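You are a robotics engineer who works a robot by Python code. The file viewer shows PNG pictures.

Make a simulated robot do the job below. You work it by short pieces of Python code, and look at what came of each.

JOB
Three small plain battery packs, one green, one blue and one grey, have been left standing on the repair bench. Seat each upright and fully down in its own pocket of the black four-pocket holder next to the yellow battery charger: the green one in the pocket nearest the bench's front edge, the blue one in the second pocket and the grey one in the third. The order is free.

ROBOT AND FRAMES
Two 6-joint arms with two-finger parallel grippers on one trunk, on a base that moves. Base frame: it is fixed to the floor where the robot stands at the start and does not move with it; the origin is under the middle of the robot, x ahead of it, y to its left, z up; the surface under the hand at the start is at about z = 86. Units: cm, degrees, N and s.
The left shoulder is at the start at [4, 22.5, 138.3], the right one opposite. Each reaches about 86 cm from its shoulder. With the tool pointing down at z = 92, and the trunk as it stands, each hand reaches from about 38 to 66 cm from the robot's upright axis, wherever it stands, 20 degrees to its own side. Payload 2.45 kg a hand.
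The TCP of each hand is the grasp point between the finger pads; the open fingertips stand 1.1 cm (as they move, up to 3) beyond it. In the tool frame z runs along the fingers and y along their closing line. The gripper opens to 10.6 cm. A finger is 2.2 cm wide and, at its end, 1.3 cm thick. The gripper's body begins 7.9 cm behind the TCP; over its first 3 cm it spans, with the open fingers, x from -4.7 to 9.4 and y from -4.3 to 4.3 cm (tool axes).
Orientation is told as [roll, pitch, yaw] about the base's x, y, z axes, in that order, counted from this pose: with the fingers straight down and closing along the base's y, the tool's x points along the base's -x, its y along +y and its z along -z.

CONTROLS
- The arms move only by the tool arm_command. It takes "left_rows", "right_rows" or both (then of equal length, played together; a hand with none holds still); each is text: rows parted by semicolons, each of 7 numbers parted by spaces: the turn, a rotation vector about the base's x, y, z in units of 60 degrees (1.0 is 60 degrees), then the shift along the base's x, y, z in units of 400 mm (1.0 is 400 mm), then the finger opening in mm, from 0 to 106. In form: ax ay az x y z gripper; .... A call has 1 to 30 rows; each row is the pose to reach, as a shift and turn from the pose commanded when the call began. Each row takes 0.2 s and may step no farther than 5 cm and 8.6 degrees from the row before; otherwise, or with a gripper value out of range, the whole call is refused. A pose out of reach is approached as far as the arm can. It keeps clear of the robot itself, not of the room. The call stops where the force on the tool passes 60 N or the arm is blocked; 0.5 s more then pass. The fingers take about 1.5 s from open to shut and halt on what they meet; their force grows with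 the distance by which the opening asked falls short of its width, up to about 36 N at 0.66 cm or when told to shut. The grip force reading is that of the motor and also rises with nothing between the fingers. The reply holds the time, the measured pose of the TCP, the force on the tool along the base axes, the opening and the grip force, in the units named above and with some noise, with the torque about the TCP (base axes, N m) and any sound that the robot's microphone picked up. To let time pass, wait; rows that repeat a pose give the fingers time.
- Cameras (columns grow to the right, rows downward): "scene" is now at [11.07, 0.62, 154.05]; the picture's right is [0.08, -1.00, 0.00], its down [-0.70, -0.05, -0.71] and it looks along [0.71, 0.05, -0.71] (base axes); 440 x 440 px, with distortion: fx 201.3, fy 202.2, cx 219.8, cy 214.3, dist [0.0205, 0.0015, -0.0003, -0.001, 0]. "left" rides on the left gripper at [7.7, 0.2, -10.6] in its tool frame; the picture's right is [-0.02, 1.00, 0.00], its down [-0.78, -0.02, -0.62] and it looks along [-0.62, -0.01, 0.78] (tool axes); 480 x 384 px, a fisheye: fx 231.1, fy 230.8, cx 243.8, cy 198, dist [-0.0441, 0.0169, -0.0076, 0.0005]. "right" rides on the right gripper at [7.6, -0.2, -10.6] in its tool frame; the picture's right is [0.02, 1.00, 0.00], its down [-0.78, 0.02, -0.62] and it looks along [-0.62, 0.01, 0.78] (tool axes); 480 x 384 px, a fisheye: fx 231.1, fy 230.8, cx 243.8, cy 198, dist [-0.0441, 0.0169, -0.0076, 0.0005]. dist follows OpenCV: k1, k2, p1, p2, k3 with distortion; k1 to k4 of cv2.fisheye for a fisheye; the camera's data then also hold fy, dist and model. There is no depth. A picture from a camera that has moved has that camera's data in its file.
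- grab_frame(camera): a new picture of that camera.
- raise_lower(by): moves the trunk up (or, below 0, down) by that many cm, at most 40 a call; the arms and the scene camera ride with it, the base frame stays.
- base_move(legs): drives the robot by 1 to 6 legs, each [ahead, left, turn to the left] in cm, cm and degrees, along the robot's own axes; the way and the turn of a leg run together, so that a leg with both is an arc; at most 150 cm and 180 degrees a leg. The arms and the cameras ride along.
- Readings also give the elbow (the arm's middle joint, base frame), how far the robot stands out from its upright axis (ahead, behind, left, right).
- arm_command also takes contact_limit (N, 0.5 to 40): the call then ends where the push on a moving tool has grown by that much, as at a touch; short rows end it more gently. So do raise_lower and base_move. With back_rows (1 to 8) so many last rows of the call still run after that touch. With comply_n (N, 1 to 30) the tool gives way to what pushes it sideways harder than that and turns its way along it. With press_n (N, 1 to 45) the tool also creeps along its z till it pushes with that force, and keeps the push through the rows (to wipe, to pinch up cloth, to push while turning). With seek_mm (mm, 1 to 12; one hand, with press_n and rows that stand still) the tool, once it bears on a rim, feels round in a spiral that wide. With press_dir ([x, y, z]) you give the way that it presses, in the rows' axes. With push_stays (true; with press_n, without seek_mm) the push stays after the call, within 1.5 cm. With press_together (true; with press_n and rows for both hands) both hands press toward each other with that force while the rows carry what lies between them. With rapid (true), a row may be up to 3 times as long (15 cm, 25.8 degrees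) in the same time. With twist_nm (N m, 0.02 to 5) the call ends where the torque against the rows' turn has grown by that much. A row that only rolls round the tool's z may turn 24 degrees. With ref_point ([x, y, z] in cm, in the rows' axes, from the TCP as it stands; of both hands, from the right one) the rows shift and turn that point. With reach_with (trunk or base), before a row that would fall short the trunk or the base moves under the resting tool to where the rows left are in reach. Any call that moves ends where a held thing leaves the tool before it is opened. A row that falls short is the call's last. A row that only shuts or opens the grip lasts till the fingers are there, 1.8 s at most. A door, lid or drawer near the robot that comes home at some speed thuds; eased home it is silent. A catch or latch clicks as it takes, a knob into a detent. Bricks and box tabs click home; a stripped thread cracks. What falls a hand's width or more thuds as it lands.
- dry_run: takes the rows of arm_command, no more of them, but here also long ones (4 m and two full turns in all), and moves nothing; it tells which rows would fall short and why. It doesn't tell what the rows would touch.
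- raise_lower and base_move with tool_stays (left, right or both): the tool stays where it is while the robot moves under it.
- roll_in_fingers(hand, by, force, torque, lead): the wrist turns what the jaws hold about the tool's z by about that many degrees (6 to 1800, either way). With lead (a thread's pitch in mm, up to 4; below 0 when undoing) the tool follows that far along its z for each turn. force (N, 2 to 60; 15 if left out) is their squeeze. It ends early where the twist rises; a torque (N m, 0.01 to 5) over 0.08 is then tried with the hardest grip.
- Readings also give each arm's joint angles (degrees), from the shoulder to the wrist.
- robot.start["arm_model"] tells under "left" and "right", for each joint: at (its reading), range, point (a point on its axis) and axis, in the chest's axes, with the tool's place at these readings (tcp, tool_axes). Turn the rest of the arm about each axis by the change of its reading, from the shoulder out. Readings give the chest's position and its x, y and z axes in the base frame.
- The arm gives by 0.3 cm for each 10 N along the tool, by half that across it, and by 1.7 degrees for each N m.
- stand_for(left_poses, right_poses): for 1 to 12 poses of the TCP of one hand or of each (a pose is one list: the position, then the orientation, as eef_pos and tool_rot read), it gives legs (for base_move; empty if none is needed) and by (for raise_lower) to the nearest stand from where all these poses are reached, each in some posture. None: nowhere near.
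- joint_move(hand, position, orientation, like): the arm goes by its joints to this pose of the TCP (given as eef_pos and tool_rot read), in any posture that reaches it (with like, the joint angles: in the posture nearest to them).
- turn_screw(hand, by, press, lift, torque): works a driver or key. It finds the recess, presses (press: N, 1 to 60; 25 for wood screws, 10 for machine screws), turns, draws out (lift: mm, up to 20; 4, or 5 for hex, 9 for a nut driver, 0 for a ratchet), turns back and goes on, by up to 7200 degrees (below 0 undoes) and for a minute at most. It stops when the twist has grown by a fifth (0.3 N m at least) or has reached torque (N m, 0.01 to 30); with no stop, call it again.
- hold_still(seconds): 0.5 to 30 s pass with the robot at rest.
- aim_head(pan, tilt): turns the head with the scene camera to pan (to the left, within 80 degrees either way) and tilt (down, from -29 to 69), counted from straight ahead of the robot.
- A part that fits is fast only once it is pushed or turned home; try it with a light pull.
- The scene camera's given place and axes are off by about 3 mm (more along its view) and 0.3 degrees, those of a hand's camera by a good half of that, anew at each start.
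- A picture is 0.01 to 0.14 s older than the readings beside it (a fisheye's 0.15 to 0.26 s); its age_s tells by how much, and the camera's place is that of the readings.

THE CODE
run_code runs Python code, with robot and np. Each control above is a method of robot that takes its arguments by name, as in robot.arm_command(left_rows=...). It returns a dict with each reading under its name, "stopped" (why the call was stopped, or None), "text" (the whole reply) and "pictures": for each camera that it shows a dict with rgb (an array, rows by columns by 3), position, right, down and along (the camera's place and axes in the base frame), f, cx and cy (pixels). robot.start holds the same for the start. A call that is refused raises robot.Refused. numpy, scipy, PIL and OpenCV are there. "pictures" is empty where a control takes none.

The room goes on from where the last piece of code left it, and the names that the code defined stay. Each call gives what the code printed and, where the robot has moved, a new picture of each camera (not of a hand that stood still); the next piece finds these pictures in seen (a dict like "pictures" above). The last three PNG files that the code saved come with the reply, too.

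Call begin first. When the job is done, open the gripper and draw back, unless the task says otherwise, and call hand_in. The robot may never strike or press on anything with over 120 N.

Request:
begin()

```text
The code runs in /workdir/runs/start0.
time: 0.0
left_eef_pos: [55.71, 26.41, 112.35]
left_tool_rot: [0.0, -0.1, 0.1]
left_force: [-1.5, -0.2, 0.3]
left_ft_torque: [-0.03, 0.0, -0.03]
left_finger_gap: 10.61
left_grip_force: 0.1
left_joint angles: [125.9, 5.8, 0.0, 82.4, -4.9, -43.5, -1.1]
left_elbow: [32.18, 25.94, 154.78]
right_eef_pos: [42.28, -14.32, 100.03]
right_tool_rot: [0.0, 0.0, -0.1]
right_force: [1.0, -0.3, 0.5]
right_ft_torque: [0.02, 0.02, 0.05]
right_finger_gap: 10.6
right_grip_force: 0.0
right_joint angles: [120.8, -18.6, 0.0, 107.9, 39.6, -14.9, -22.5]
right_elbow: [32.07, -12.06, 151.3]
trunk travel left (down, up): [-49.5, 1.0]
robot x, y, heading: [-0.17, 0.2, -0.2]
stands out: [60.5, 33.5, 38.9, 38.9]
chest position: [-0.17, -0.05, 138.43]
chest axes: [[1.0, 0.0, 0.0003], [0.0, 1.0, 0.0], [-0.0003, 0.0, 1.0]]
head pan, tilt: [4.4, 44.9]
at 0 s; pictures: scene, right, left
```

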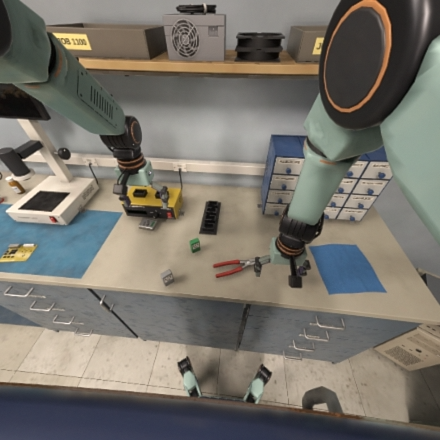

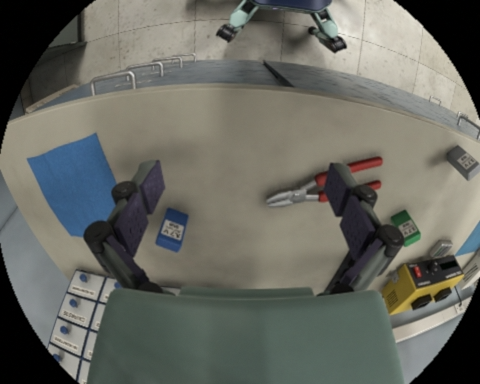

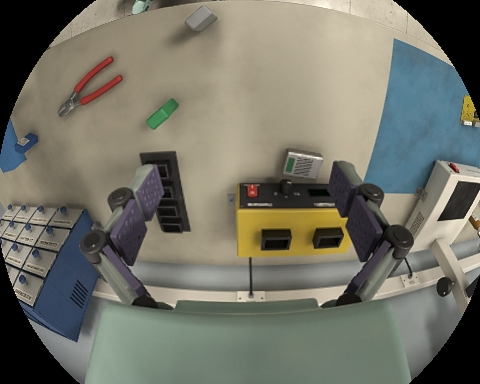

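```python
import cv2, numpy as np
from PIL import Image
print(robot.start.keys())
P=robot.start['pictures']
for k,v in P.items():
    print(k,{a:(b if a!='rgb' else b.shape) for a,b in v.items()})
    Image.fromarray(v['rgb']).resize((v['rgb'].shape[1]*3,v['rgb'].shape[0]*3),Image.BICUBIC).save(f'{k}.png')
print(robot.start['arm_model'])
```

```text
dict_keys(['stopped', 'text', 'time', 'left_eef_pos', 'left_tool_rot', 'left_force', 'left_ft_torque', 'left_finger_gap', 'left_grip_force', 'left_joint angles', 'left_elbow', 'right_eef_pos', 'right_tool_rot', 'right_force', 'right_ft_torque', 'right_finger_gap', 'right_grip_force', 'right_joint angles', 'right_elbow', 'trunk travel left (down, up)', 'robot x, y, heading', 'stands out', 'chest position', 'chest axes', 'head pan, tilt', 'pictures', 'arm_model'])
scene {'position': array([ 11.07,   0.62, 154.05]), 'right': array([ 0.077, -0.997,  0.   ]), 'down': array([-0.703 , -0.0543, -0.7091]), 'along': array([ 0.707 ,  0.0546, -0.7051]), 'f': 201.3, 'cx': 219.8, 'cy': 214.3, 'fy': 202.2, 'dist': array([ 0.0205,  0.0015, -0.0003, -0.001 ,  0.    ]), 'model': 'radial', 'age_s': 0.03, 'rgb': (440, 440, 3)}
right {'position': array([ 34.52, -14.73, 110.51]), 'right': array([-2.230e-02,  9.998e-01,  9.000e-04]), 'down': array([0.7839, 0.0169, 0.6206]), 'along': array([ 0.6204,  0.0146, -0.7841]), 'f': 231.1, 'cx': 243.8, 'cy': 198.0, 'fy': 230.8, 'dist': array([-0.0441,  0.0169, -0.0076,  0.0005]), 'model': 'fisheye', 'age_s': 0.259, 'rgb': (384, 480, 3)}
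left {'position': array([ 48.19,  26.76, 123.03]), 'right': array([2.160e-02, 9.998e-01, 8.000e-04]), 'down': array([ 0.7817, -0.0174,  0.6233]), 'along': array([ 0.6232, -0.0129, -0.782 ]), 'f': 231.1, 'cx': 243.8, 'cy': 198.0, 'fy': 230.8, 'dist': array([-0.0441,  0.0169, -0.0076,  0.0005]), 'model': 'fisheye', 'age_s': 0.191, 'rgb': (384, 480, 3)}
{'left': {'at': [125.95, 5.77, 0.0, 82.37, -4.9, -43.45, -1.12], 'range': [[-66.0, 170.0], [-23.0, 147.0], [0.0, 0.0], [2.0, 144.0], [-164.0, 164.0], [-115.0, 115.0], [-172.0, 172.0]], 'point': [[4.04, 15.5, 0.0], [4.04, 22.5, 0.0], [11.9, 23.48, 5.69], [31.99, 25.77, 16.55], [41.09, 26.21, 11.3], [55.84, 26.49, -4.22], [55.84, 26.49, -9.72]], 'axis': [[0.0, -1.0, 0.0], [-0.5868, 0.0, 0.8097], [0.0, 0.0, 0.0], [-0.0814, 0.9949, -0.059], [-0.6885, -0.0133, 0.7251], [0.0196, -0.9998, 0.0002], [-0.0012, 0.0002, 1.0]], 'slides': [False, False, False, False, False, False, False], 'tcp': [55.86, 26.49, -25.92], 'tool_axes': [[-1.0, 0.0, -0.0012], [0.0, 1.0, -0.0002], [0.0012, -0.0002, -1.0]]}, 'right': {'at': [120.84, -18.63, 0.0, 107.95, 39.65, -14.87, -22.55], 'range': [[-66.0, 170.0], [-23.0, 147.0], [0.0, 0.0], [2.0, 144.0], [-164.0, 164.0], [-115.0, 115.0], [-172.0, 172.0]], 'point': [[4.04, -15.5, 0.0], [4.04, -22.5, 0.0], [11.98, -19.38, 4.74], [32.03, -12.11, 13.21], [37.22, -12.19, 4.06], [42.28, -14.3, -16.63], [42.28, -14.3, -22.13]], 'axis': [[0.0, -1.0, 0.0], [0.5124, 0.0, -0.8587], [0.0, 0.0, 0.0], [-0.2743, 0.9476, -0.1637], [0.2367, -0.0985, -0.9666], [-0.3835, -0.9235, 0.0001], [-0.0003, 0.0, -1.0]], 'slides': [False, False, False, False, False, False, False], 'tcp': [42.28, -14.3, -38.33], 'tool_axes': [[-1.0, 0.0, 0.0003], [0.0, 1.0, 0.0], [-0.0003, 0.0, -1.0]]}}
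at 0 s; pictures: scene.png, right.png, left.png
```

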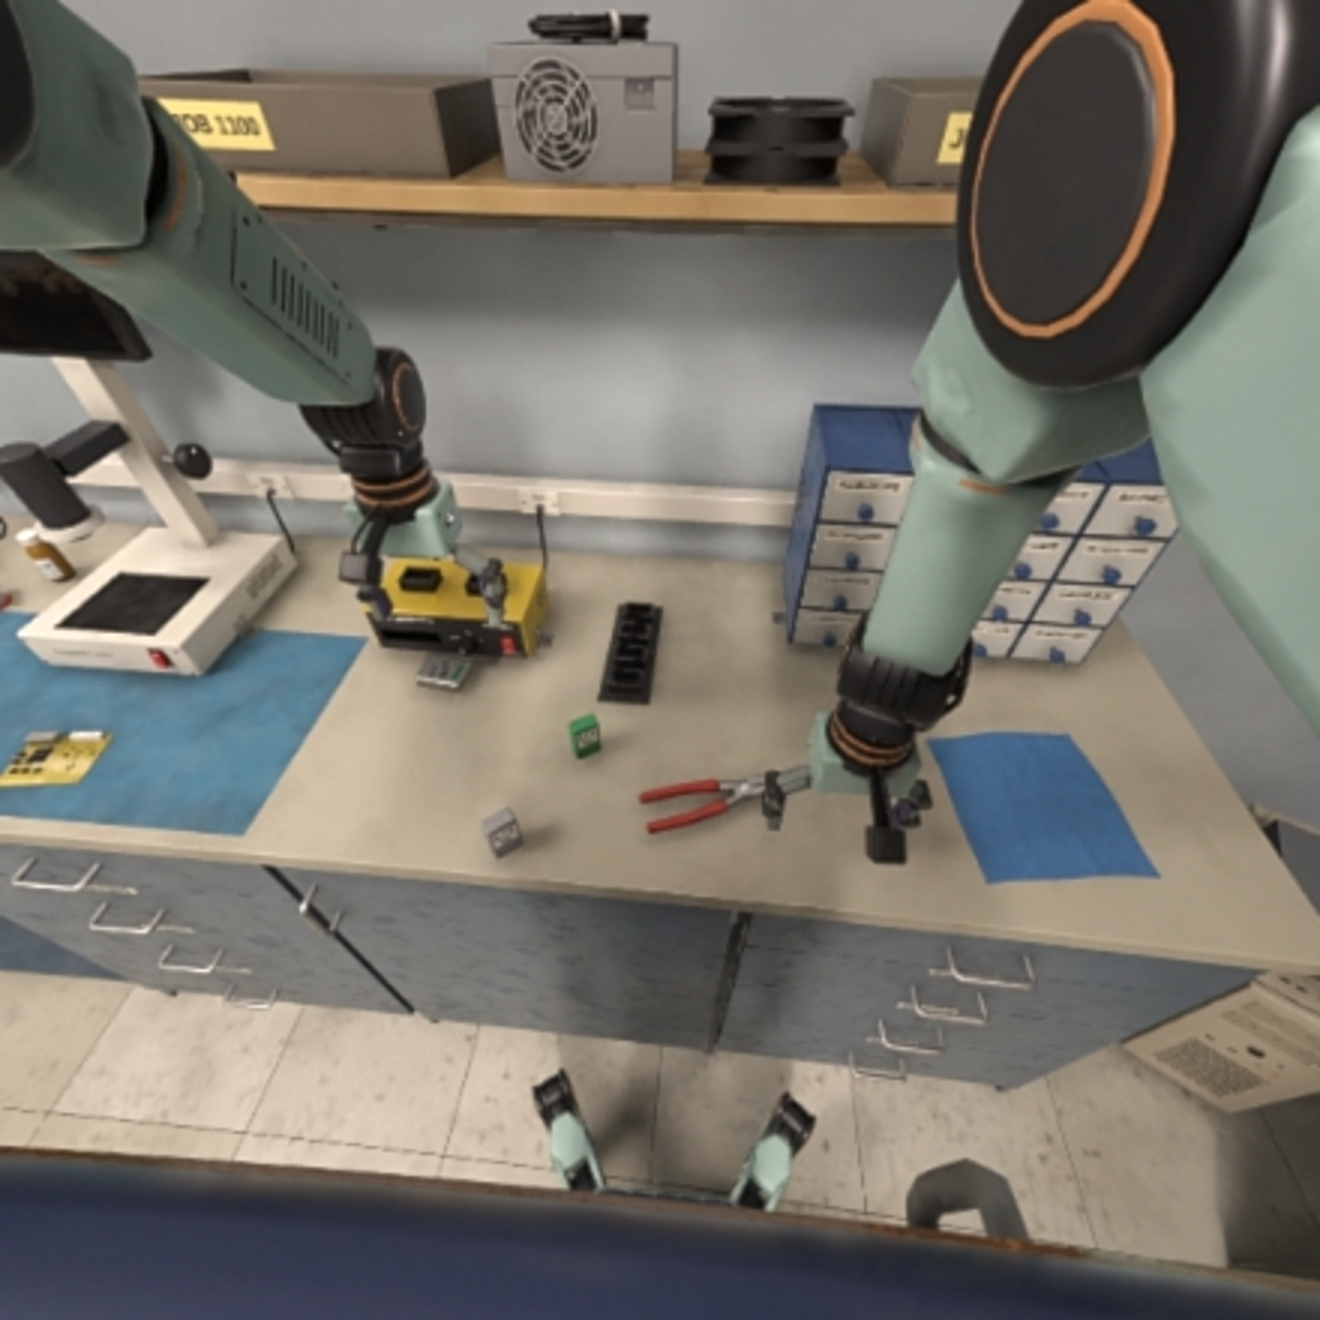

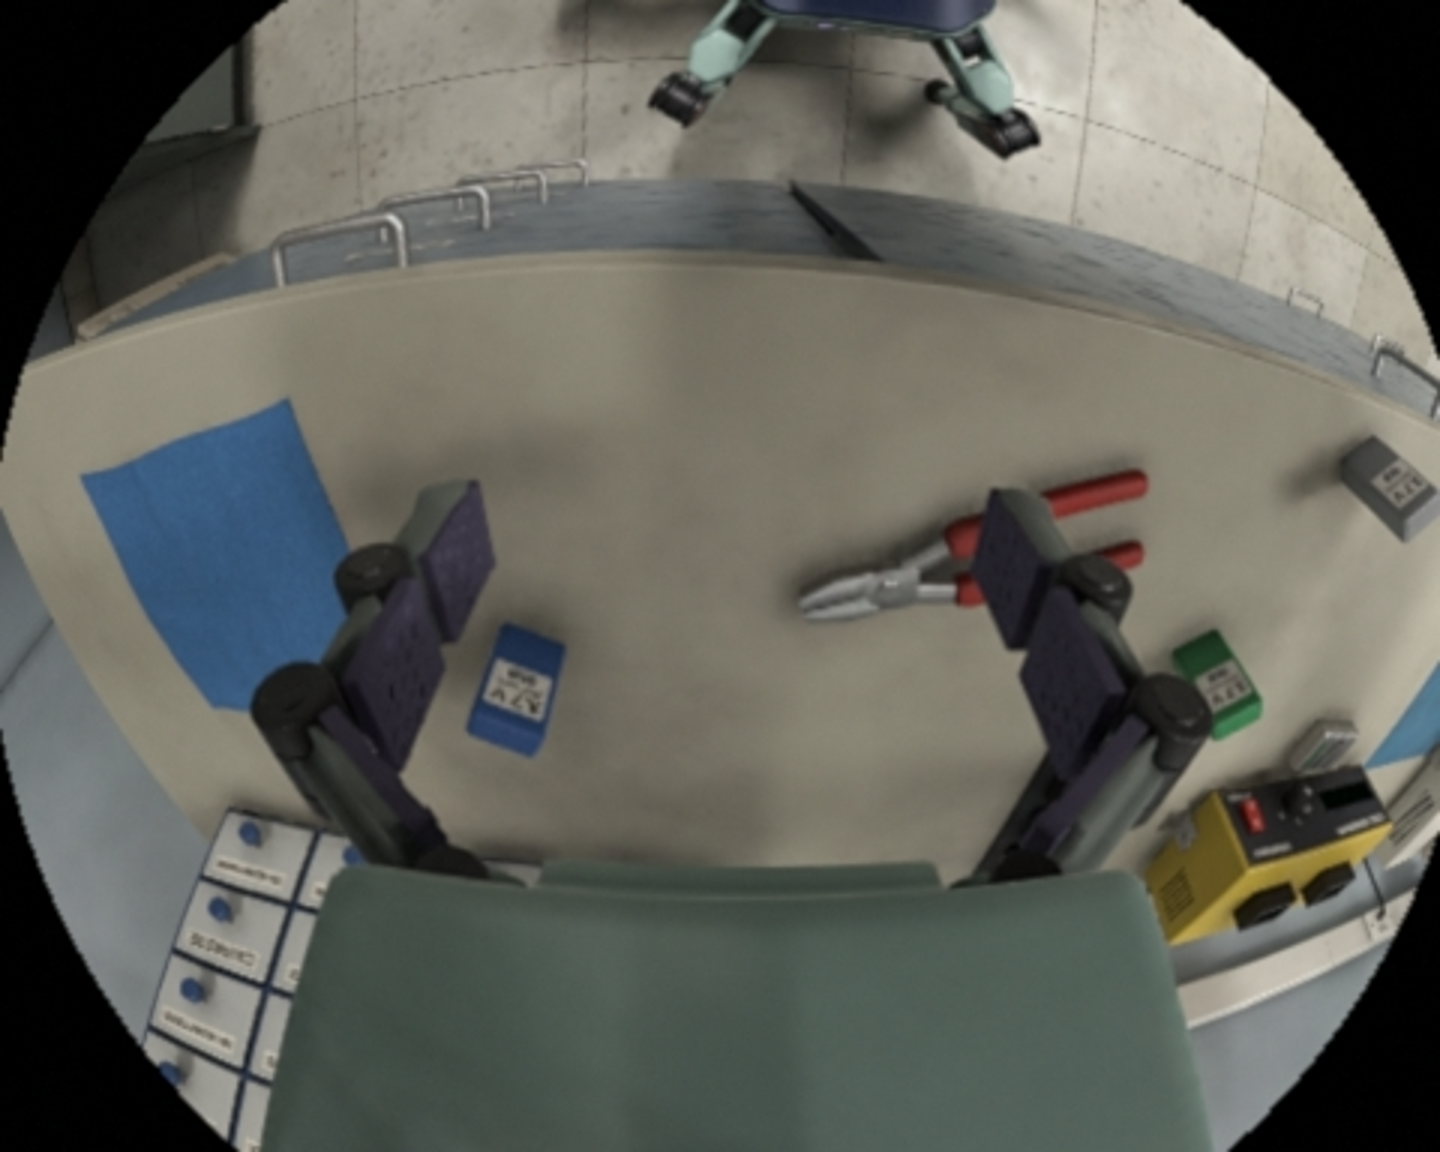

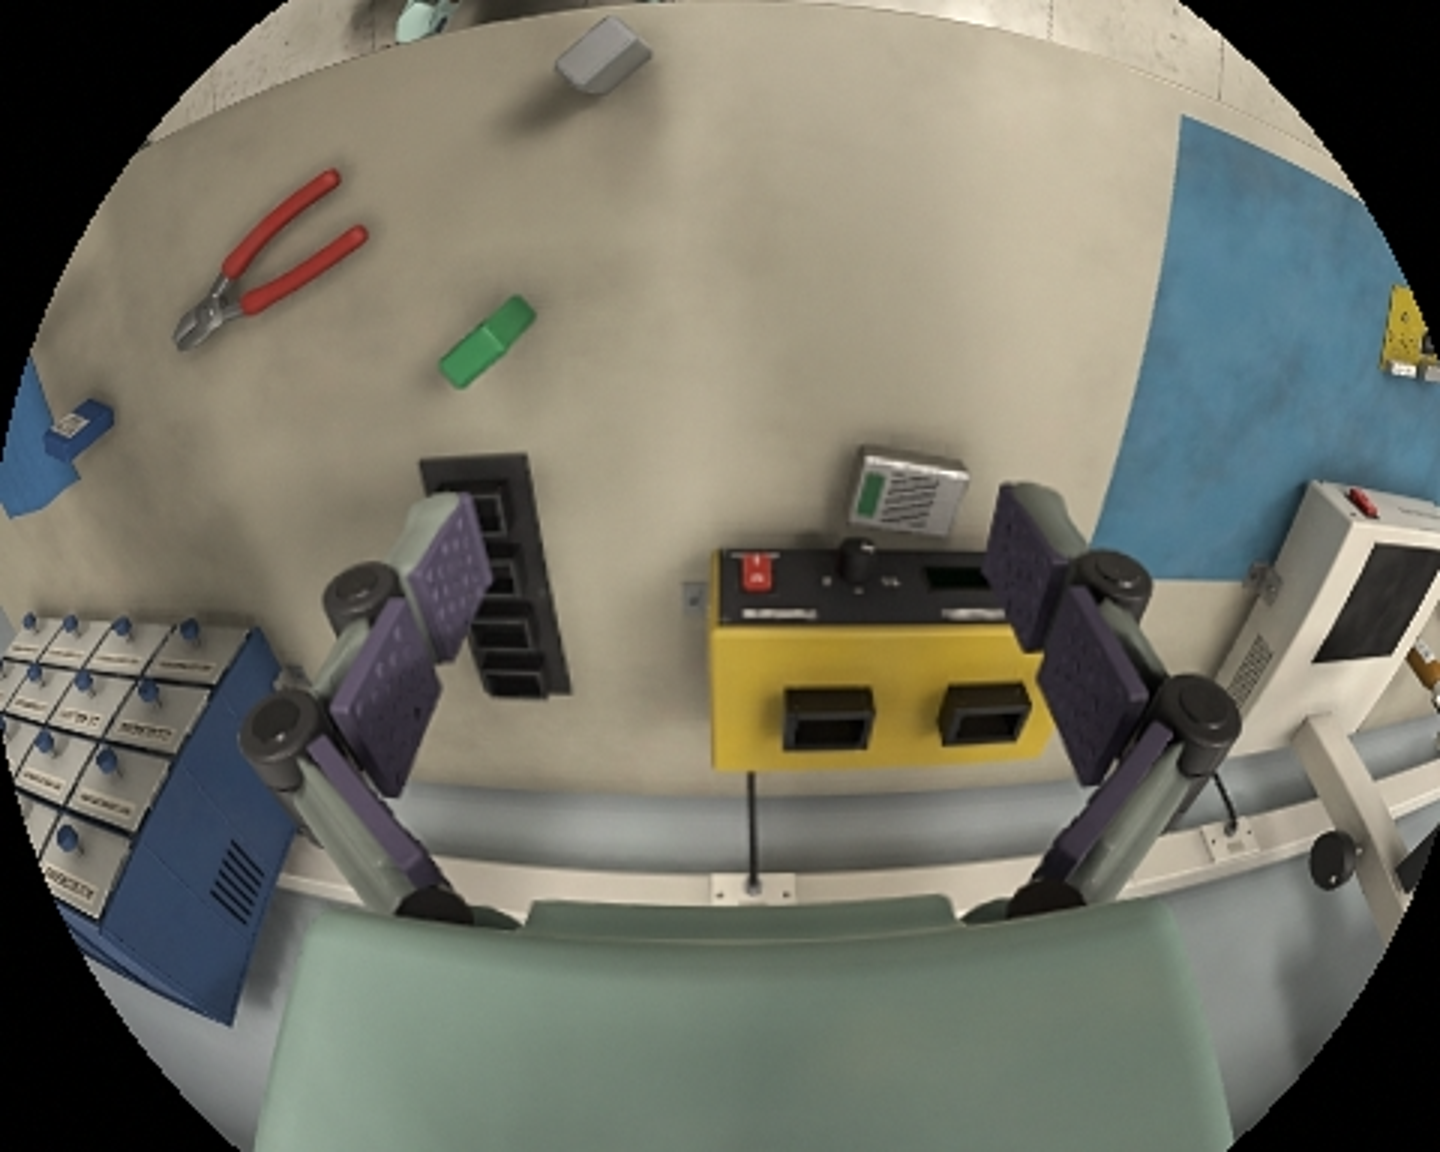

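```python
from scipy.spatial.transform import Rotation as Rot
from scipy.optimize import least_squares
def Kof(c): return np.array([[c['f'],0,c['cx']],[0,c.get('fy',c['f']),c['cy']],[0,0,1.]])
def Rof(c):
    M=np.array([c['right'],c['down'],c['along']]); U,S,Vt=np.linalg.svd(M); return U@Vt
def ray(c,uv):
    uv=np.array(uv,float).reshape(-1,1,2)
    if c['model']=='fisheye':
        xd=(uv[:,0,0]-c['cx'])/c['f']; yd=(uv[:,0,1]-c['cy'])/c['fy']
        td=np.hypot(xd,yd); t=td.copy(); k=c['dist']
        for _ in range(20):
            t=t-(t*(1+k[0]*t**2+k[1]*t**4+k[2]*t**6+k[3]*t**8)-td)/(1+3*k[0]*t**2+5*k[1]*t**4+7*k[2]*t**6+9*k[3]*t**8)
        s=np.sin(t)/np.maximum(td,1e-9)
        d=np.c_[xd*s,yd*s,np.cos(t)]
    else:
        p=cv2.undistortPoints(uv,Kof(c),np.array(c['dist']))[:,0]
        d=np.c_[p,np.ones(len(p))]; d/=np.linalg.norm(d,axis=1)[:,None]
    return d@Rof(c)
def proj(c,X):
    X=np.array(X,float).reshape(-1,3); p=(X-c['position'])@Rof(c).T
    if c['model']=='fisheye':
        r=np.hypot(p[:,0],p[:,1]); t=np.arctan2(r,p[:,2]); k=c['dist']
        td=t*(1+k[0]*t**2+k[1]*t**4+k[2]*t**6+k[3]*t**8)
        s=td/np.maximum(r,1e-9)
        return np.c_[c['cx']+c['f']*p[:,0]*s,c['cy']+c['fy']*p[:,1]*s]
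    return cv2.projectPoints(p,np.zeros(3),np.zeros(3),Kof(c),np.array(c['dist']))[0][:,0]
def onz(c,uv,z):
    d=ray(c,uv); t=(z-c['position'][2])/d[:,2]; return c['position']+d*t[:,None]
def tri(obs):
    A=np.zeros((3,3));b=np.zeros(3)
    for c,uv in obs:
        d=ray(c,uv)[0]; M=np.eye(3)-np.outer(d,d); A+=M;b+=M@c['position']
    X=np.linalg.solve(A,b)
    return X,[np.round(proj(c,X)[0]-uv,1) for c,uv in obs]
np.set_printoptions(precision=2,suppress=True,linewidth=160)
S,L,R=P['scene'],P['left'],P['right']
u=lambda x,y:((x+.5)/3-.5,(y+.5)/3-.5)
print('green top',tri([(S,u(584,723)),(L,u(470,357)),(R,u(1235,718))]))
print('grey top',tri([(S,u(498,820)),(L,u(592,52))]))
print('blue',tri([(R,u(505,735)),(L,u(57,450))]))
print('plier tip',tri([(R,u(803,603)),(L,u(180,346))]))
print('plier h',tri([(R,u(1143,484)),(L,u(337,177)),(S,u(651,828))]))
print('holder',onz(L,[u(420,460),u(527,454),u(571,693)],86.5), onz(S,[u(598,700),u(649,703),u(662,607),u(620,604)],86.5))
```

```text
green top (array([58.05, 13.83, 91.54]), [array([0.8, 1.1]), array([1.6, 0.6]), array([0.9, 2. ])])
grey top (array([43.69, 21.19, 92.66]), [array([ 0.2, -0.1]), array([ 0.5, -0.4])])
blue (array([ 57.76, -24.38,  91.72]), [array([-0.6,  1.3]), array([ 0.4, -0.7])])
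plier tip (array([ 54.37, -11.18,  86.34]), [array([-0.9,  1.9]), array([ 0.5, -1.3])])
plier h (array([47.09,  4.51, 86.18]), [array([0.6, 1.3]), array([-0.1,  0.8]), array([0.1, 0.9])])
holder [[65.91  6.61 86.5 ]
 [66.1  13.97 86.5 ]
 [86.86 13.29 86.5 ]] [[66.65 13.99 86.5 ]
 [66.66  6.56 86.5 ]
 [87.6   6.26 86.5 ]
 [87.81 13.43 86.5 ]]
at 0 s; pictures: none, as the robot has not moved
```

```python
print('wheels',tri([(S,u(548,1080)),(R,u(1022,145))]),tri([(S,u(797,1102)),(R,u(675,112))]))
print('cabinet foot',onz(S,[u(432,1020),u(712,1052),u(1000,1088)],0), onz(R,[u(793,182)],0))
print('bench edge',onz(S,[u(245,862),u(735,905),u(1250,960)],86))
print('wall',onz(S,[u(700,562),u(560,552)],86))
for p in [[70,10,91],[75,10,91],[80,10,91]]:
    for pit in [0,-15,-30]:
        print(p,pit,robot.stand_for(left_poses=[p+[0,pit,0]]))
```

```text
wheels (array([31.21, 21.48, 24.72]), [array([0.6, 1.3]), array([1. , 1.4])]) (array([ 31.23, -20.86,  28.77]), [array([0.5, 0.3]), array([0.7, 0.3])])
cabinet foot [[ 44.47  53.82   0.  ]
 [ 43.07  -8.07   0.  ]
 [ 41.87 -67.4    0.  ]] [[41.26 -5.22  0.  ]]
bench edge [[ 39.9   51.21  86.  ]
 [ 39.05  -5.56  86.  ]
 [ 38.03 -58.41  86.  ]]
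wall [[101.18   0.24  86.  ]
 [102.2   26.6   86.  ]]
[70, 10, 91] 0 {'stopped': None, 'text': 'legs: [[0.0, 15.0, 0.0], [0.0, 0.0, -60.0]]\nby: -20.0', 'legs': [[0.0, 15.0, 0.0], [0.0, 0.0, -60.0]], 'by': -20.0, 'pictures': {}}
[70, 10, 91] -15 {'stopped': None, 'text': 'legs: [[0.0, 7.5, 0.0], [0.0, 0.0, -60.0]]\nby: 0.0', 'legs': [[0.0, 7.5, 0.0], [0.0, 0.0, -60.0]], 'by': 0.0, 'pictures': {}}
[70, 10, 91] -30 {'stopped': None, 'text': 'legs: [[0.0, 7.5, 0.0], [0.0, 0.0, -60.0]]\nby: 0.0', 'legs': [[0.0, 7.5, 0.0], [0.0, 0.0, -60.0]], 'by': 0.0, 'pictures': {}}
[75, 10, 91] 0 {'stopped': None, 'text': 'legs: [[0.0, 7.5, 0.0], [0.0, 0.0, -60.0]]\nby: -10.0', 'legs': [[0.0, 7.5, 0.0], [0.0, 0.0, -60.0]], 'by': -10.0, 'pictures': {}}
[75, 10, 91] -15 {'stopped': None, 'text': 'legs: [[0.0, 15.0, 0.0], [0.0, 0.0, -60.0]]\nby: -20.0', 'legs': [[0.0, 15.0, 0.0], [0.0, 0.0, -60.0]], 'by': -20.0, 'pictures': {}}
[75, 10, 91] -30 {'stopped': None, 'text': 'legs: [[0.0, 0.0, -60.0]]\nby: 0.0', 'legs': [[0.0, 0.0, -60.0]], 'by': 0.0, 'pictures': {}}
[80, 10, 91] 0 {'stopped': None, 'text': 'legs: [[0.0, 0.0, -60.0]]\nby: -20.0', 'legs': [[0.0, 0.0, -60.0]], 'by': -20.0, 'pictures': {}}
[80, 10, 91] -15 {'stopped': None, 'text': 'legs: [[0.0, 7.5, 0.0], [0.0, 0.0, -60.0]]\nby: -10.0', 'legs': [[0.0, 7.5, 0.0], [0.0, 0.0, -60.0]], 'by': -10.0, 'pictures': {}}
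[80, 10, 91] -30 {'stopped': None, 'text': 'legs: [[0.0, 15.0, 0.0], [0.0, 0.0, -60.0]]\nby: -20.0', 'legs': [[0.0, 15.0, 0.0], [0.0, 0.0, -60.0]], 'by': -20.0, 'pictures': {}}
at 0 s; pictures: scene
```

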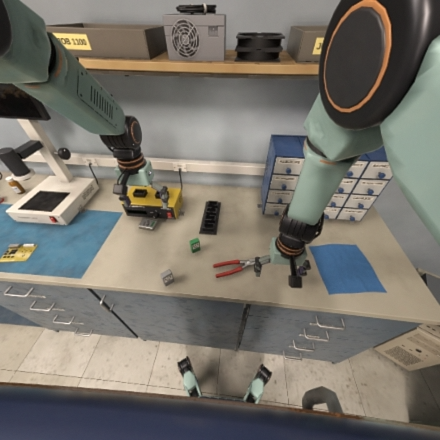

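```python
def up(img,s=2): return cv2.resize(img,None,fx=s,fy=s,interpolation=cv2.INTER_CUBIC)
def save(img,name): Image.fromarray(np.ascontiguousarray(img)).save(name)
views={}
for nm,pan,tilt in [('a',0,69),('b',-70,65),('c',70,65)]:
    r=robot.aim_head(pan=pan,tilt=tilt)
    c=r['pictures'].get('scene') or robot.grab_frame(camera='scene')['pictures']['scene']
    views[nm]=c; save(up(c['rgb']),f'v{nm}.png'); print(c['position'],c['along'])
```

```text
[  9.99   0.02 152.41] [ 0.54  0.   -0.84]
[  5.4   -6.56 152.4 ] [ 0.19 -0.51 -0.84]
[  5.4    6.53 152.39] [ 0.19  0.51 -0.84]
at 6 s; pictures: scene, va.png, vb.png, vc.png
```

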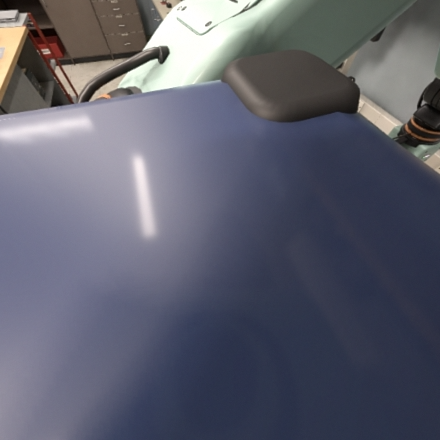

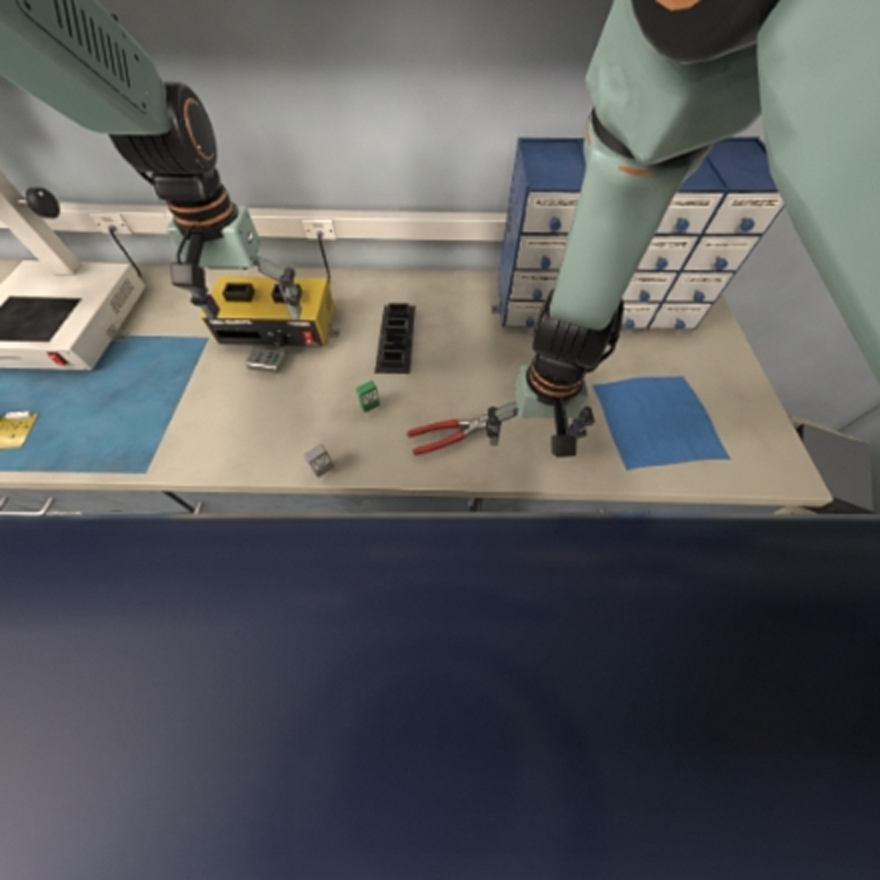

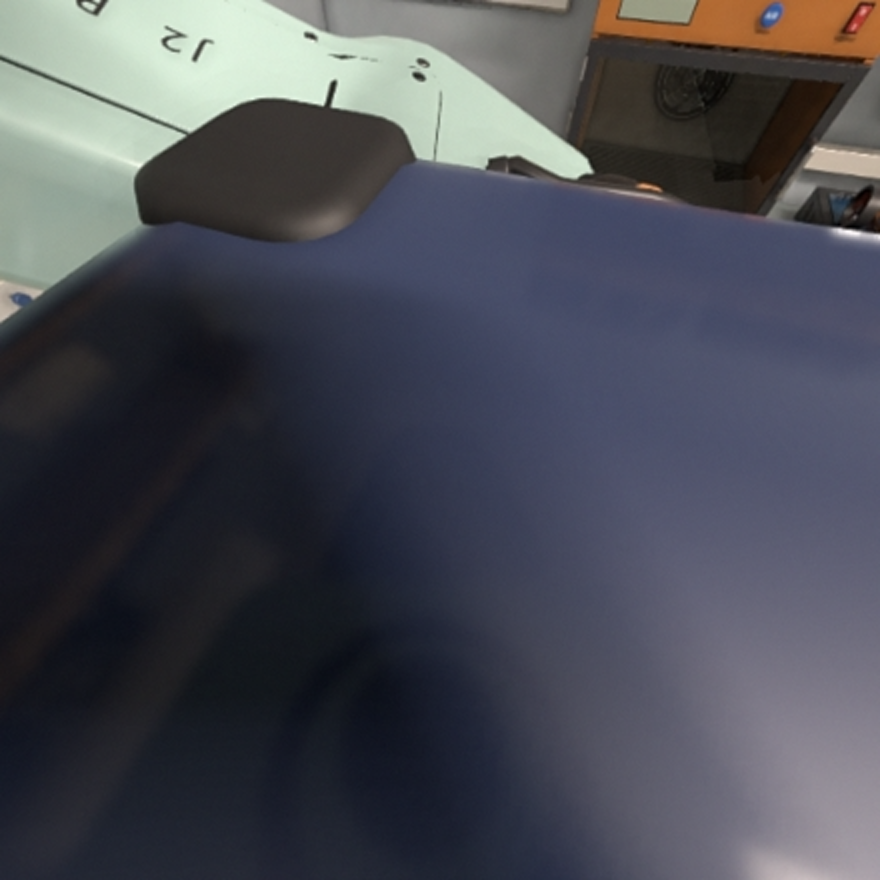

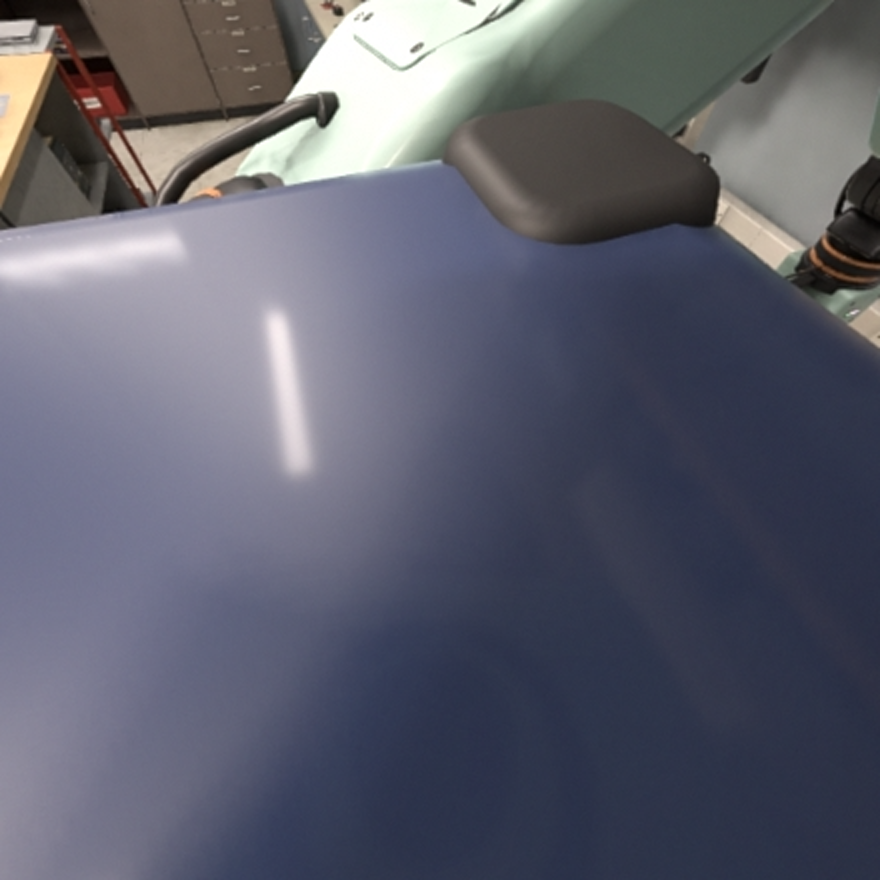

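```python
r=robot.aim_head(pan=0,tilt=45)
last=dict(r)
R0=np.diag([-1.,1,-1])
def rpy(a): return Rot.from_euler('xyz',a,degrees=True)
GR={'left':106,'right':106}
def state():
    global last
    last=robot.hold_still(seconds=0.5); return last
def pose(h,r=None):
    r=r or last
    return np.array(r[h+'_eef_pos']),np.array(r[h+'_tool_rot'])
def rows(dp,dr,g,step=3.0,astep=6.0,hold=0,n=None):
    dp=np.array(dp,float); dr=np.array(dr,float)
    n=n or int(max(1,np.ceil(np.linalg.norm(dp)/step),np.ceil(np.linalg.norm(dr)/astep)))
    out=[]
    for i in list(range(1,n+1))+[n]*hold:
        f=i/n; out.append(' '.join(f'{v:.5f}' for v in list(dr*f/60)+list(dp*f/40))+f' {g:.1f}')
    return '; '.join(out)
def show(r,h):
    print(h,'pos',r[h+'_eef_pos'],'rot',r[h+'_tool_rot'],'F',r[h+'_force'],'T',r[h+'_ft_torque'],'gap',r[h+'_finger_gap'],'gf',r[h+'_grip_force'],'stop',r['stopped'])
def rel(h,dp=(0,0,0),dr=(0,0,0),g=None,step=3.0,astep=6.0,hold=0,n=None,quiet=False,**kw):
    global last
    if g is not None: GR[h]=g
    last=robot.arm_command(**{h+'_rows':rows(dp,dr,GR[h],step,astep,hold,n)},**kw)
    if not quiet: show(last,h)
    return last
def delta(h,p=None,o=None):
    p0,o0=pose(h)
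    dp=np.zeros(3) if p is None else np.array(p,float)-p0
    dr=np.zeros(3) if o is None else (rpy(o)*rpy(o0).inv()).as_rotvec(degrees=True)
    return dp,dr
def goto(h,p=None,o=None,**kw):
    dp,dr=delta(h,p,o); return rel(h,dp,dr,**kw)
def dry(h,p=None,o=None):
    dp,dr=delta(h,p,o); print(robot.dry_run(**{h+'_rows':rows(dp,dr,GR[h])})['text'])
def cam(n): return robot.grab_frame(camera=n)['pictures'][n]
state(); print(last['text'])
dry('right',[33,-22,104],[0,25,0])
dry('right',[36,-22,104],[0,0,0])
dry('right',[30,-25,104],[0,0,0])
```

```text
time: 7.9
left_eef_pos: [55.74, 26.43, 112.32]
left_tool_rot: [0.0, -0.1, 0.1]
left_force: [0.4, 0.2, 0.5]
left_mean force: [0.24, 0.03, -0.19]
left_ft_torque: [0.01, 0.03, -0.03]
left_finger_gap: 10.61
left_grip_force: 0.0
left_joint angles: [125.9, 5.8, 0.0, 82.4, -4.9, -43.4, -1.1]
left_elbow: [32.05, 26.18, 154.88]
right_eef_pos: [42.28, -14.31, 100.03]
right_tool_rot: [0.0, 0.0, -0.1]
right_force: [0.2, -0.3, 0.0]
right_mean force: [0.06, 0.0, -0.13]
right_ft_torque: [-0.01, -0.02, -0.01]
right_finger_gap: 10.6
right_grip_force: 0.0
right_joint angles: [120.9, -18.7, 0.0, 108.0, 39.9, -14.8, -22.8]
right_elbow: [32.07, -12.06, 151.3]
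trunk travel left (down, up): [-49.5, 1.0]
robot x, y, heading: [-0.17, 0.2, -0.2]
stands out: [60.5, 33.5, 38.9, 38.9]
chest position: [-0.13, -0.04, 138.43]
chest axes: [[1.0, 0.0, 0.0], [0.0, 1.0, -0.0001], [0.0, 0.0001, 1.0]]
head pan, tilt: [0.0, 45.0]
every row is in reach
every row is in reach
right hand would fall short: row 5, 6 (row 5: the arm can't take that pose from this posture; short by 2.5 cm and 0.0 degrees; another posture of the arm reaches the last pose; with reach_with the robot looks for a place from which the rows are in reach)
at 8 s; pictures: scene
```

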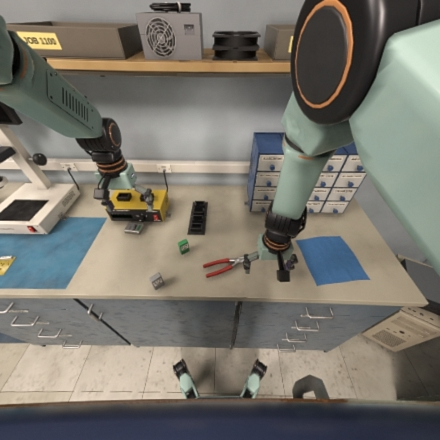

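```python
r=goto('right',[29,-24,104],[0,35,0])
c=cam('right'); save(up(c['rgb'],3),'r.png'); Rb=c
```

```text
right pos [29.05, -23.91, 104.13] rot [0.1, 34.8, 0.3] F [0.0, 0.2, -0.5] T [-0.05, -0.03, -0.03] gap 10.6 gf 0.1 stop None
at 10 s; pictures: scene, right, r.png
```

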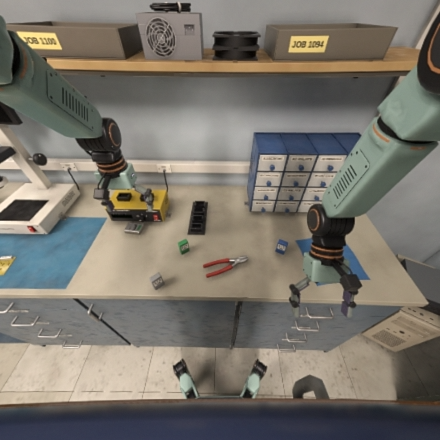

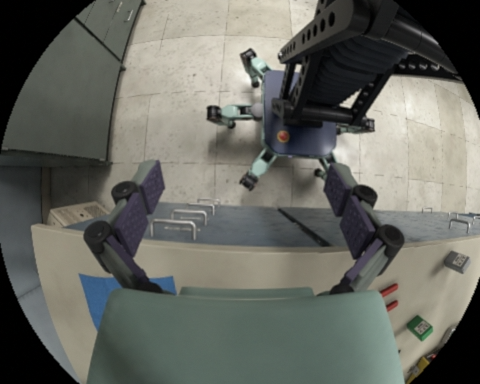

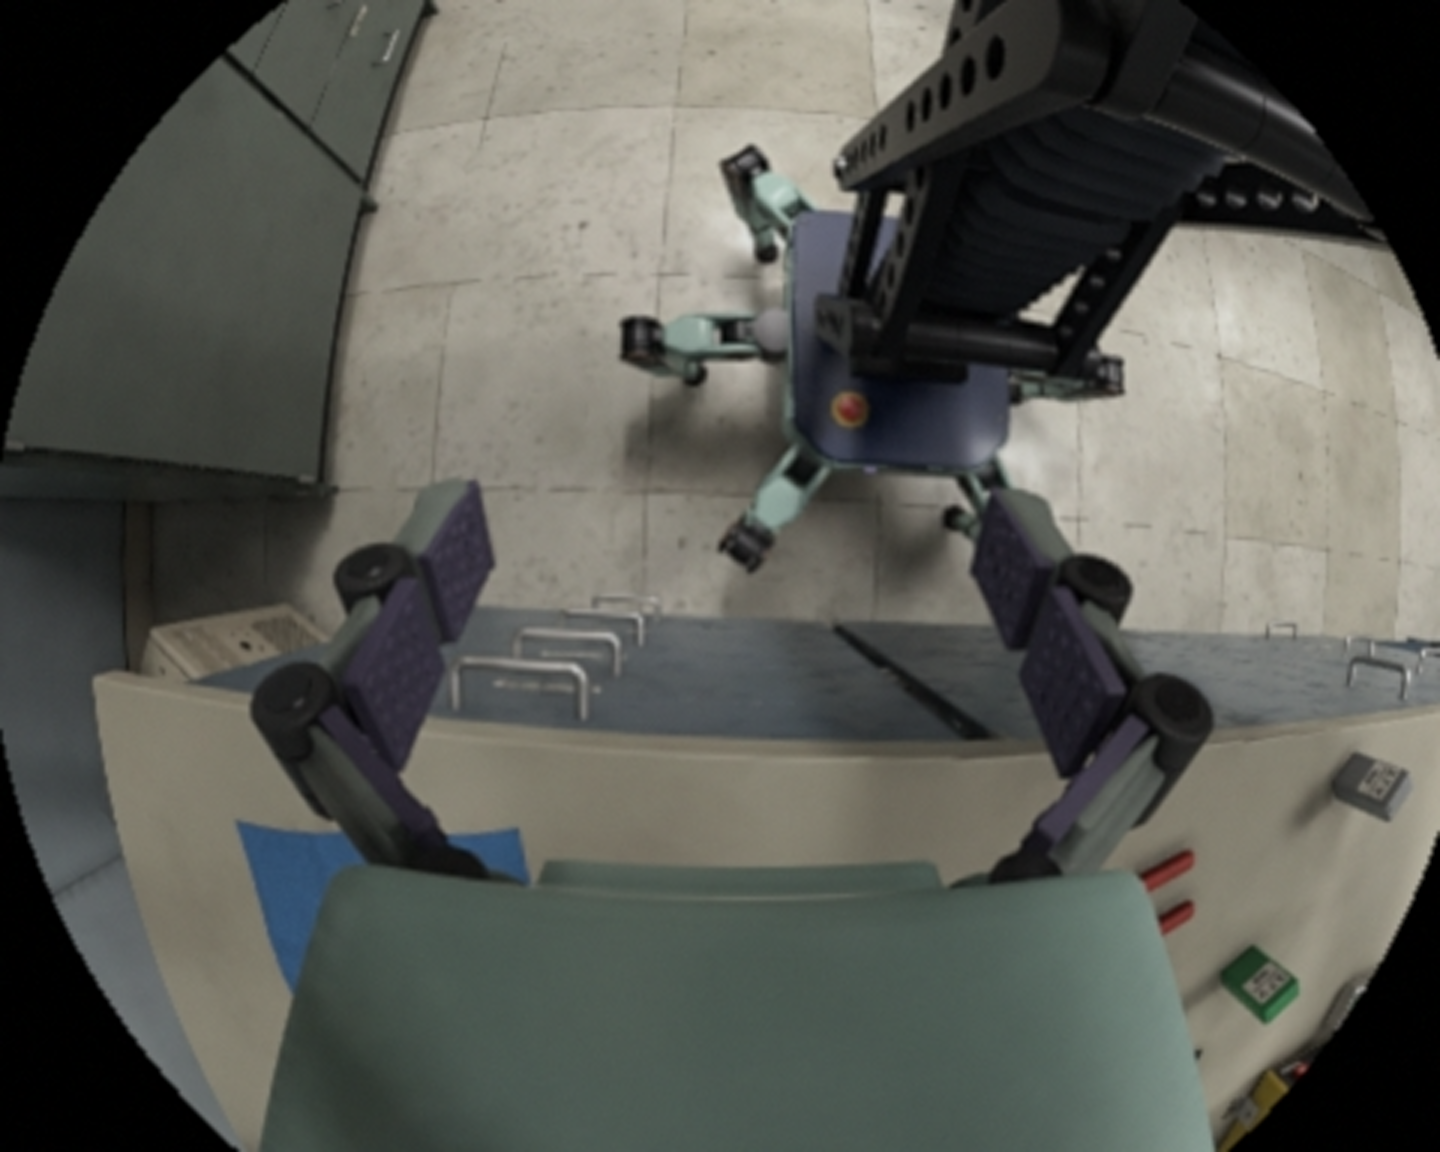

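```python
AM=robot.start['arm_model']
def fk(h,q):
    m=AM[h]; Rm=np.eye(3); t=np.zeros(3); pts=[]
    for i in range(7):
        p=np.array(m['point'][i]); a=np.array(m['axis'][i]); pts.append(Rm@p+t)
        if np.linalg.norm(a)<.5: continue
        Ri=Rot.from_rotvec(a/np.linalg.norm(a)*np.radians(q[i]-m['at'][i])).as_matrix()
        t=Rm@(p-Ri@p)+t; Rm=Rm@Ri
    return Rm@np.array(m['tcp'])+t, Rm@np.array(m['tool_axes']).T, np.array(pts)
def ik(h,p,o,bx,by,hd,cz,q0=None):
    C=rpy([0,0,hd]).as_matrix(); c=np.array([bx,by,cz])
    pl=C.T@(np.array(p)-c); Rl=C.T@rpy(o).as_matrix()@R0
    q0=np.array(q0 if q0 is not None else AM[h]['at']); idx=[0,1,3,4,5,6]; rg=np.array(AM[h]['range'])[idx]
    def f(x):
        q=np.zeros(7);q[idx]=x; a,b,_=fk(h,q)
        return np.r_[a-pl,Rot.from_matrix(b@Rl.T).as_rotvec(degrees=True)*.3]
    s=least_squares(f,np.clip(q0[idx],rg[:,0]+.1,rg[:,1]-.1),bounds=(rg[:,0],rg[:,1]))
    q=np.zeros(7);q[idx]=s.x
    return np.round(q),round(float(np.linalg.norm(s.fun)),1),np.round(C@fk(h,q)[2][3]+c)
for st in [(3,20,-60,125),(3,20,-60,118),(3,10,-60,125),(3,28,-60,122)]:
    print(st)
    for p,o in [([80,10,91],[0,0,0]),([80,10,99],[0,0,0]),([70,10,91],[0,0,0]),([70,10,99],[0,0,0]),([58,14,91],[0,0,30]),([58,14,100],[0,0,30]),([43.7,21,91],[0,0,35]),([57.8,-24.4,91],[0,0,-20])]:
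        print('  ',p,ik('left',p,o,*st))
Sc=seen['scene']
print('shelf',tri([(S,u(600,190)),(views['b'],(0,0))]) if 0 else '')
print('cab',onz(Rb,[u(835,623),u(500,608),u(1130,630)],0),onz(Rb,[u(835,623),u(500,608),u(1130,630)],10))
print('cab',tri([(Rb,u(835,623)),(S,u(712,1052))]), tri([(Rb,u(985,738)),(S,u(742,912))]))
```

```text
(3, 20, -60, 125)
   [80, 10, 91] (array([111.,  48.,   0.,  55., -20., -51.,  27.]), 0.0, array([ 56.,  21., 130.]))
   [80, 10, 99] (array([126.,  50.,   0.,  60., -32., -59.,  33.]), 0.0, array([ 55.,  24., 135.]))
   [70, 10, 91] (array([131.,  56.,   0.,  88., -54., -43.,  57.]), 0.0, array([ 56.,  28., 135.]))
   [70, 10, 99] (array([148.,  61.,   0.,  91., -62., -57.,  61.]), 0.0, array([ 55.,  33., 137.]))
   [58, 14, 91] (array([ 157.,   90.,    0.,  116., -100.,  -72.,  117.]), 1.0, array([ 54.,  42., 124.]))
   [58, 14, 100] (array([170.,  85.,   0., 117., -89., -85., 118.]), 2.4, array([ 54.,  41., 127.]))
   [43.7, 21, 91] (array([ 145.,   90.,    0.,  144., -117.,  -80.,  154.]), 3.9, array([ 54.,  42., 123.]))
   [57.8, -24.4, 91] (array([ 95.,   3.,   0.,  33.,  -0., -62.,  38.]), 0.0, array([ 42.,   0., 125.]))
(3, 20, -60, 118)
   [80, 10, 91] (array([124.,  50.,   0.,  60., -31., -58.,  33.]), 0.0, array([ 56.,  24., 127.]))
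   [80, 10, 99] (array([136.,  51.,   0.,  60., -37., -67.,  36.]), 0.0, array([ 55.,  26., 131.]))
   [70, 10, 91] (array([146.,  61.,   0.,  91., -62., -55.,  61.]), 0.0, array([ 55.,  32., 129.]))
   [70, 10, 99] (array([159.,  62.,   0.,  92., -62., -68.,  62.]), 0.0, array([ 54.,  35., 131.]))
   [58, 14, 91] (array([170.,  90.,   0., 117., -94., -87., 117.]), 2.2, array([ 54.,  41., 117.]))
   [58, 14, 100] (array([170.,  67.,   0., 115., -72., -81., 114.]), 3.5, array([ 53.,  38., 130.]))
   [43.7, 21, 91] (array([163.,  90.,   0., 144., -98., -93., 150.]), 5.5, array([ 54.,  42., 117.]))
   [57.8, -24.4, 91] (array([105.,   3.,   0.,  41.,  -1., -64.,  38.]), 0.0, array([ 42.,   1., 124.]))
(3, 10, -60, 125)
   [80, 10, 91] (array([126.,  65.,   0.,  64., -42., -51.,  30.]), 0.0, array([ 56.,  21., 131.]))
   [80, 10, 99] (array([147.,  71.,   0.,  69., -60., -66.,  38.]), 0.0, array([ 55.,  26., 132.]))
   [70, 10, 91] (array([158.,  90.,   0.,  89., -89., -72.,  59.]), 1.6, array([ 54.,  32., 124.]))
   [70, 10, 99] (array([170.,  88.,   0.,  89., -87., -88.,  59.]), 2.9, array([ 54.,  31., 126.]))
   [58, 14, 91] (array([153.,  90.,   0., 111., -98., -82., 113.]), 6.7, array([ 54.,  32., 124.]))
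   [58, 14, 100] (array([ 170.,   90.,    0.,  113.,  -92., -102.,  113.]), 8.4, array([ 54.,  31., 125.]))
   [43.7, 21, 91] (array([ 132.,   90.,    0.,  144., -124.,  -87.,  157.]), 9.2, array([ 54.,  32., 123.]))
   [57.8, -24.4, 91] (array([113.,  10.,   0.,  73.,  -6., -40.,  35.]), 0.0, array([ 45.,  -6., 135.]))
(3, 28, -60, 122)
   [80, 10, 91] (array([105.,  37.,   0.,  42., -10., -60.,  29.]), 0.0, array([ 54.,  23., 126.]))
   [80, 10, 99] (array([117.,  39.,   0.,  46., -18., -66.,  32.]), 0.0, array([ 54.,  25., 131.]))
   [70, 10, 91] (array([125.,  40.,   0.,  79., -32., -44.,  50.]), 0.0, array([ 54.,  27., 134.]))
   [70, 10, 99] (array([137.,  42.,   0.,  82., -37., -53.,  53.]), 0.0, array([ 53.,  30., 138.]))
   [58, 14, 91] (array([141.,  50.,   0., 111., -68., -39., 116.]), 0.0, array([ 54.,  35., 136.]))
   [58, 14, 100] (array([158.,  54.,   0., 114., -65., -55., 113.]), 0.0, array([ 52.,  40., 139.]))
   [43.7, 21, 91] (array([ 158.,   90.,    0.,  143., -108.,  -77.,  150.]), 0.1, array([ 54.,  50., 121.]))
   [57.8, -24.4, 91] (array([ 87.,  -1.,   0.,  11.,  -0., -68.,  41.]), 3.2, array([ 40.,   7., 117.]))
shelf 
cab [[ 40.47  -4.8    0.  ]
 [ 39.24 -63.36   0.  ]
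 [ 41.22  55.67   0.  ]] [[ 39.47  -6.45  10.  ]
 [ 38.34 -60.01  10.  ]
 [ 40.16  48.85  10.  ]]
cab (array([39.22, -7.33, 16.55]), [array([0.4, 0.9]), array([0.3, 0.9])]) (array([40.72, -7.34, 77.62]), [array([1.1, 4.8]), array([0.5, 2.8])])
at 10 s; pictures: none, as the robot has not moved
```

```python
dry('left',[43.7,21.2,103],[0,0,43])
r=goto('left',[43.7,21.2,103],[0,0,43])
def crop(c,X,half=60,s=8,name=None,lines=None,gamma=1.0,ret=False):
    uv=proj(c,X)[0]; x0=int(round(uv[0]-half)); y0=int(round(uv[1]-half))
    img=np.pad(c['rgb'],((200,200),(200,200),(0,0)))[y0+200:y0+200+2*half,x0+200:x0+200+2*half]
    img=(255*(img/255.)**gamma).astype(np.uint8)
    img=np.ascontiguousarray(up(img,s))
    for ln in lines or []:
        col=(255,0,0)
        if isinstance(ln,tuple): ln,col=ln
        ln=np.array(ln,float)
        pts=np.vstack([np.linspace(ln[i],ln[i+1],6) for i in range(len(ln)-1)])
        q=((proj(c,pts)-[x0,y0])+.5)*s-.5
        cv2.polylines(img,[np.round(q*16).astype(np.int32)],False,col,1,cv2.LINE_AA,4)
    if name: save(img,name); print(name,'x0,y0,s',x0,y0,s)
    return img if ret else (lambda x,y:((x+.5)/s-.5+x0,(y+.5)/s-.5+y0))
robot.hold_still(seconds=0.5)
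G1=cam('left'); g1=crop(G1,[43.7,21.2,89.5],name='g1.png')
```

```text
every row is in reach
left pos [43.72, 21.31, 102.92] rot [0.1, -0.2, 42.9] F [-0.3, 0.3, 0.3] T [0.01, -0.01, 0.01] gap 10.61 gf 0.1 stop None
g1.png x0,y0,s 183 53 8
at 12 s; pictures: scene, left, g1.png
```

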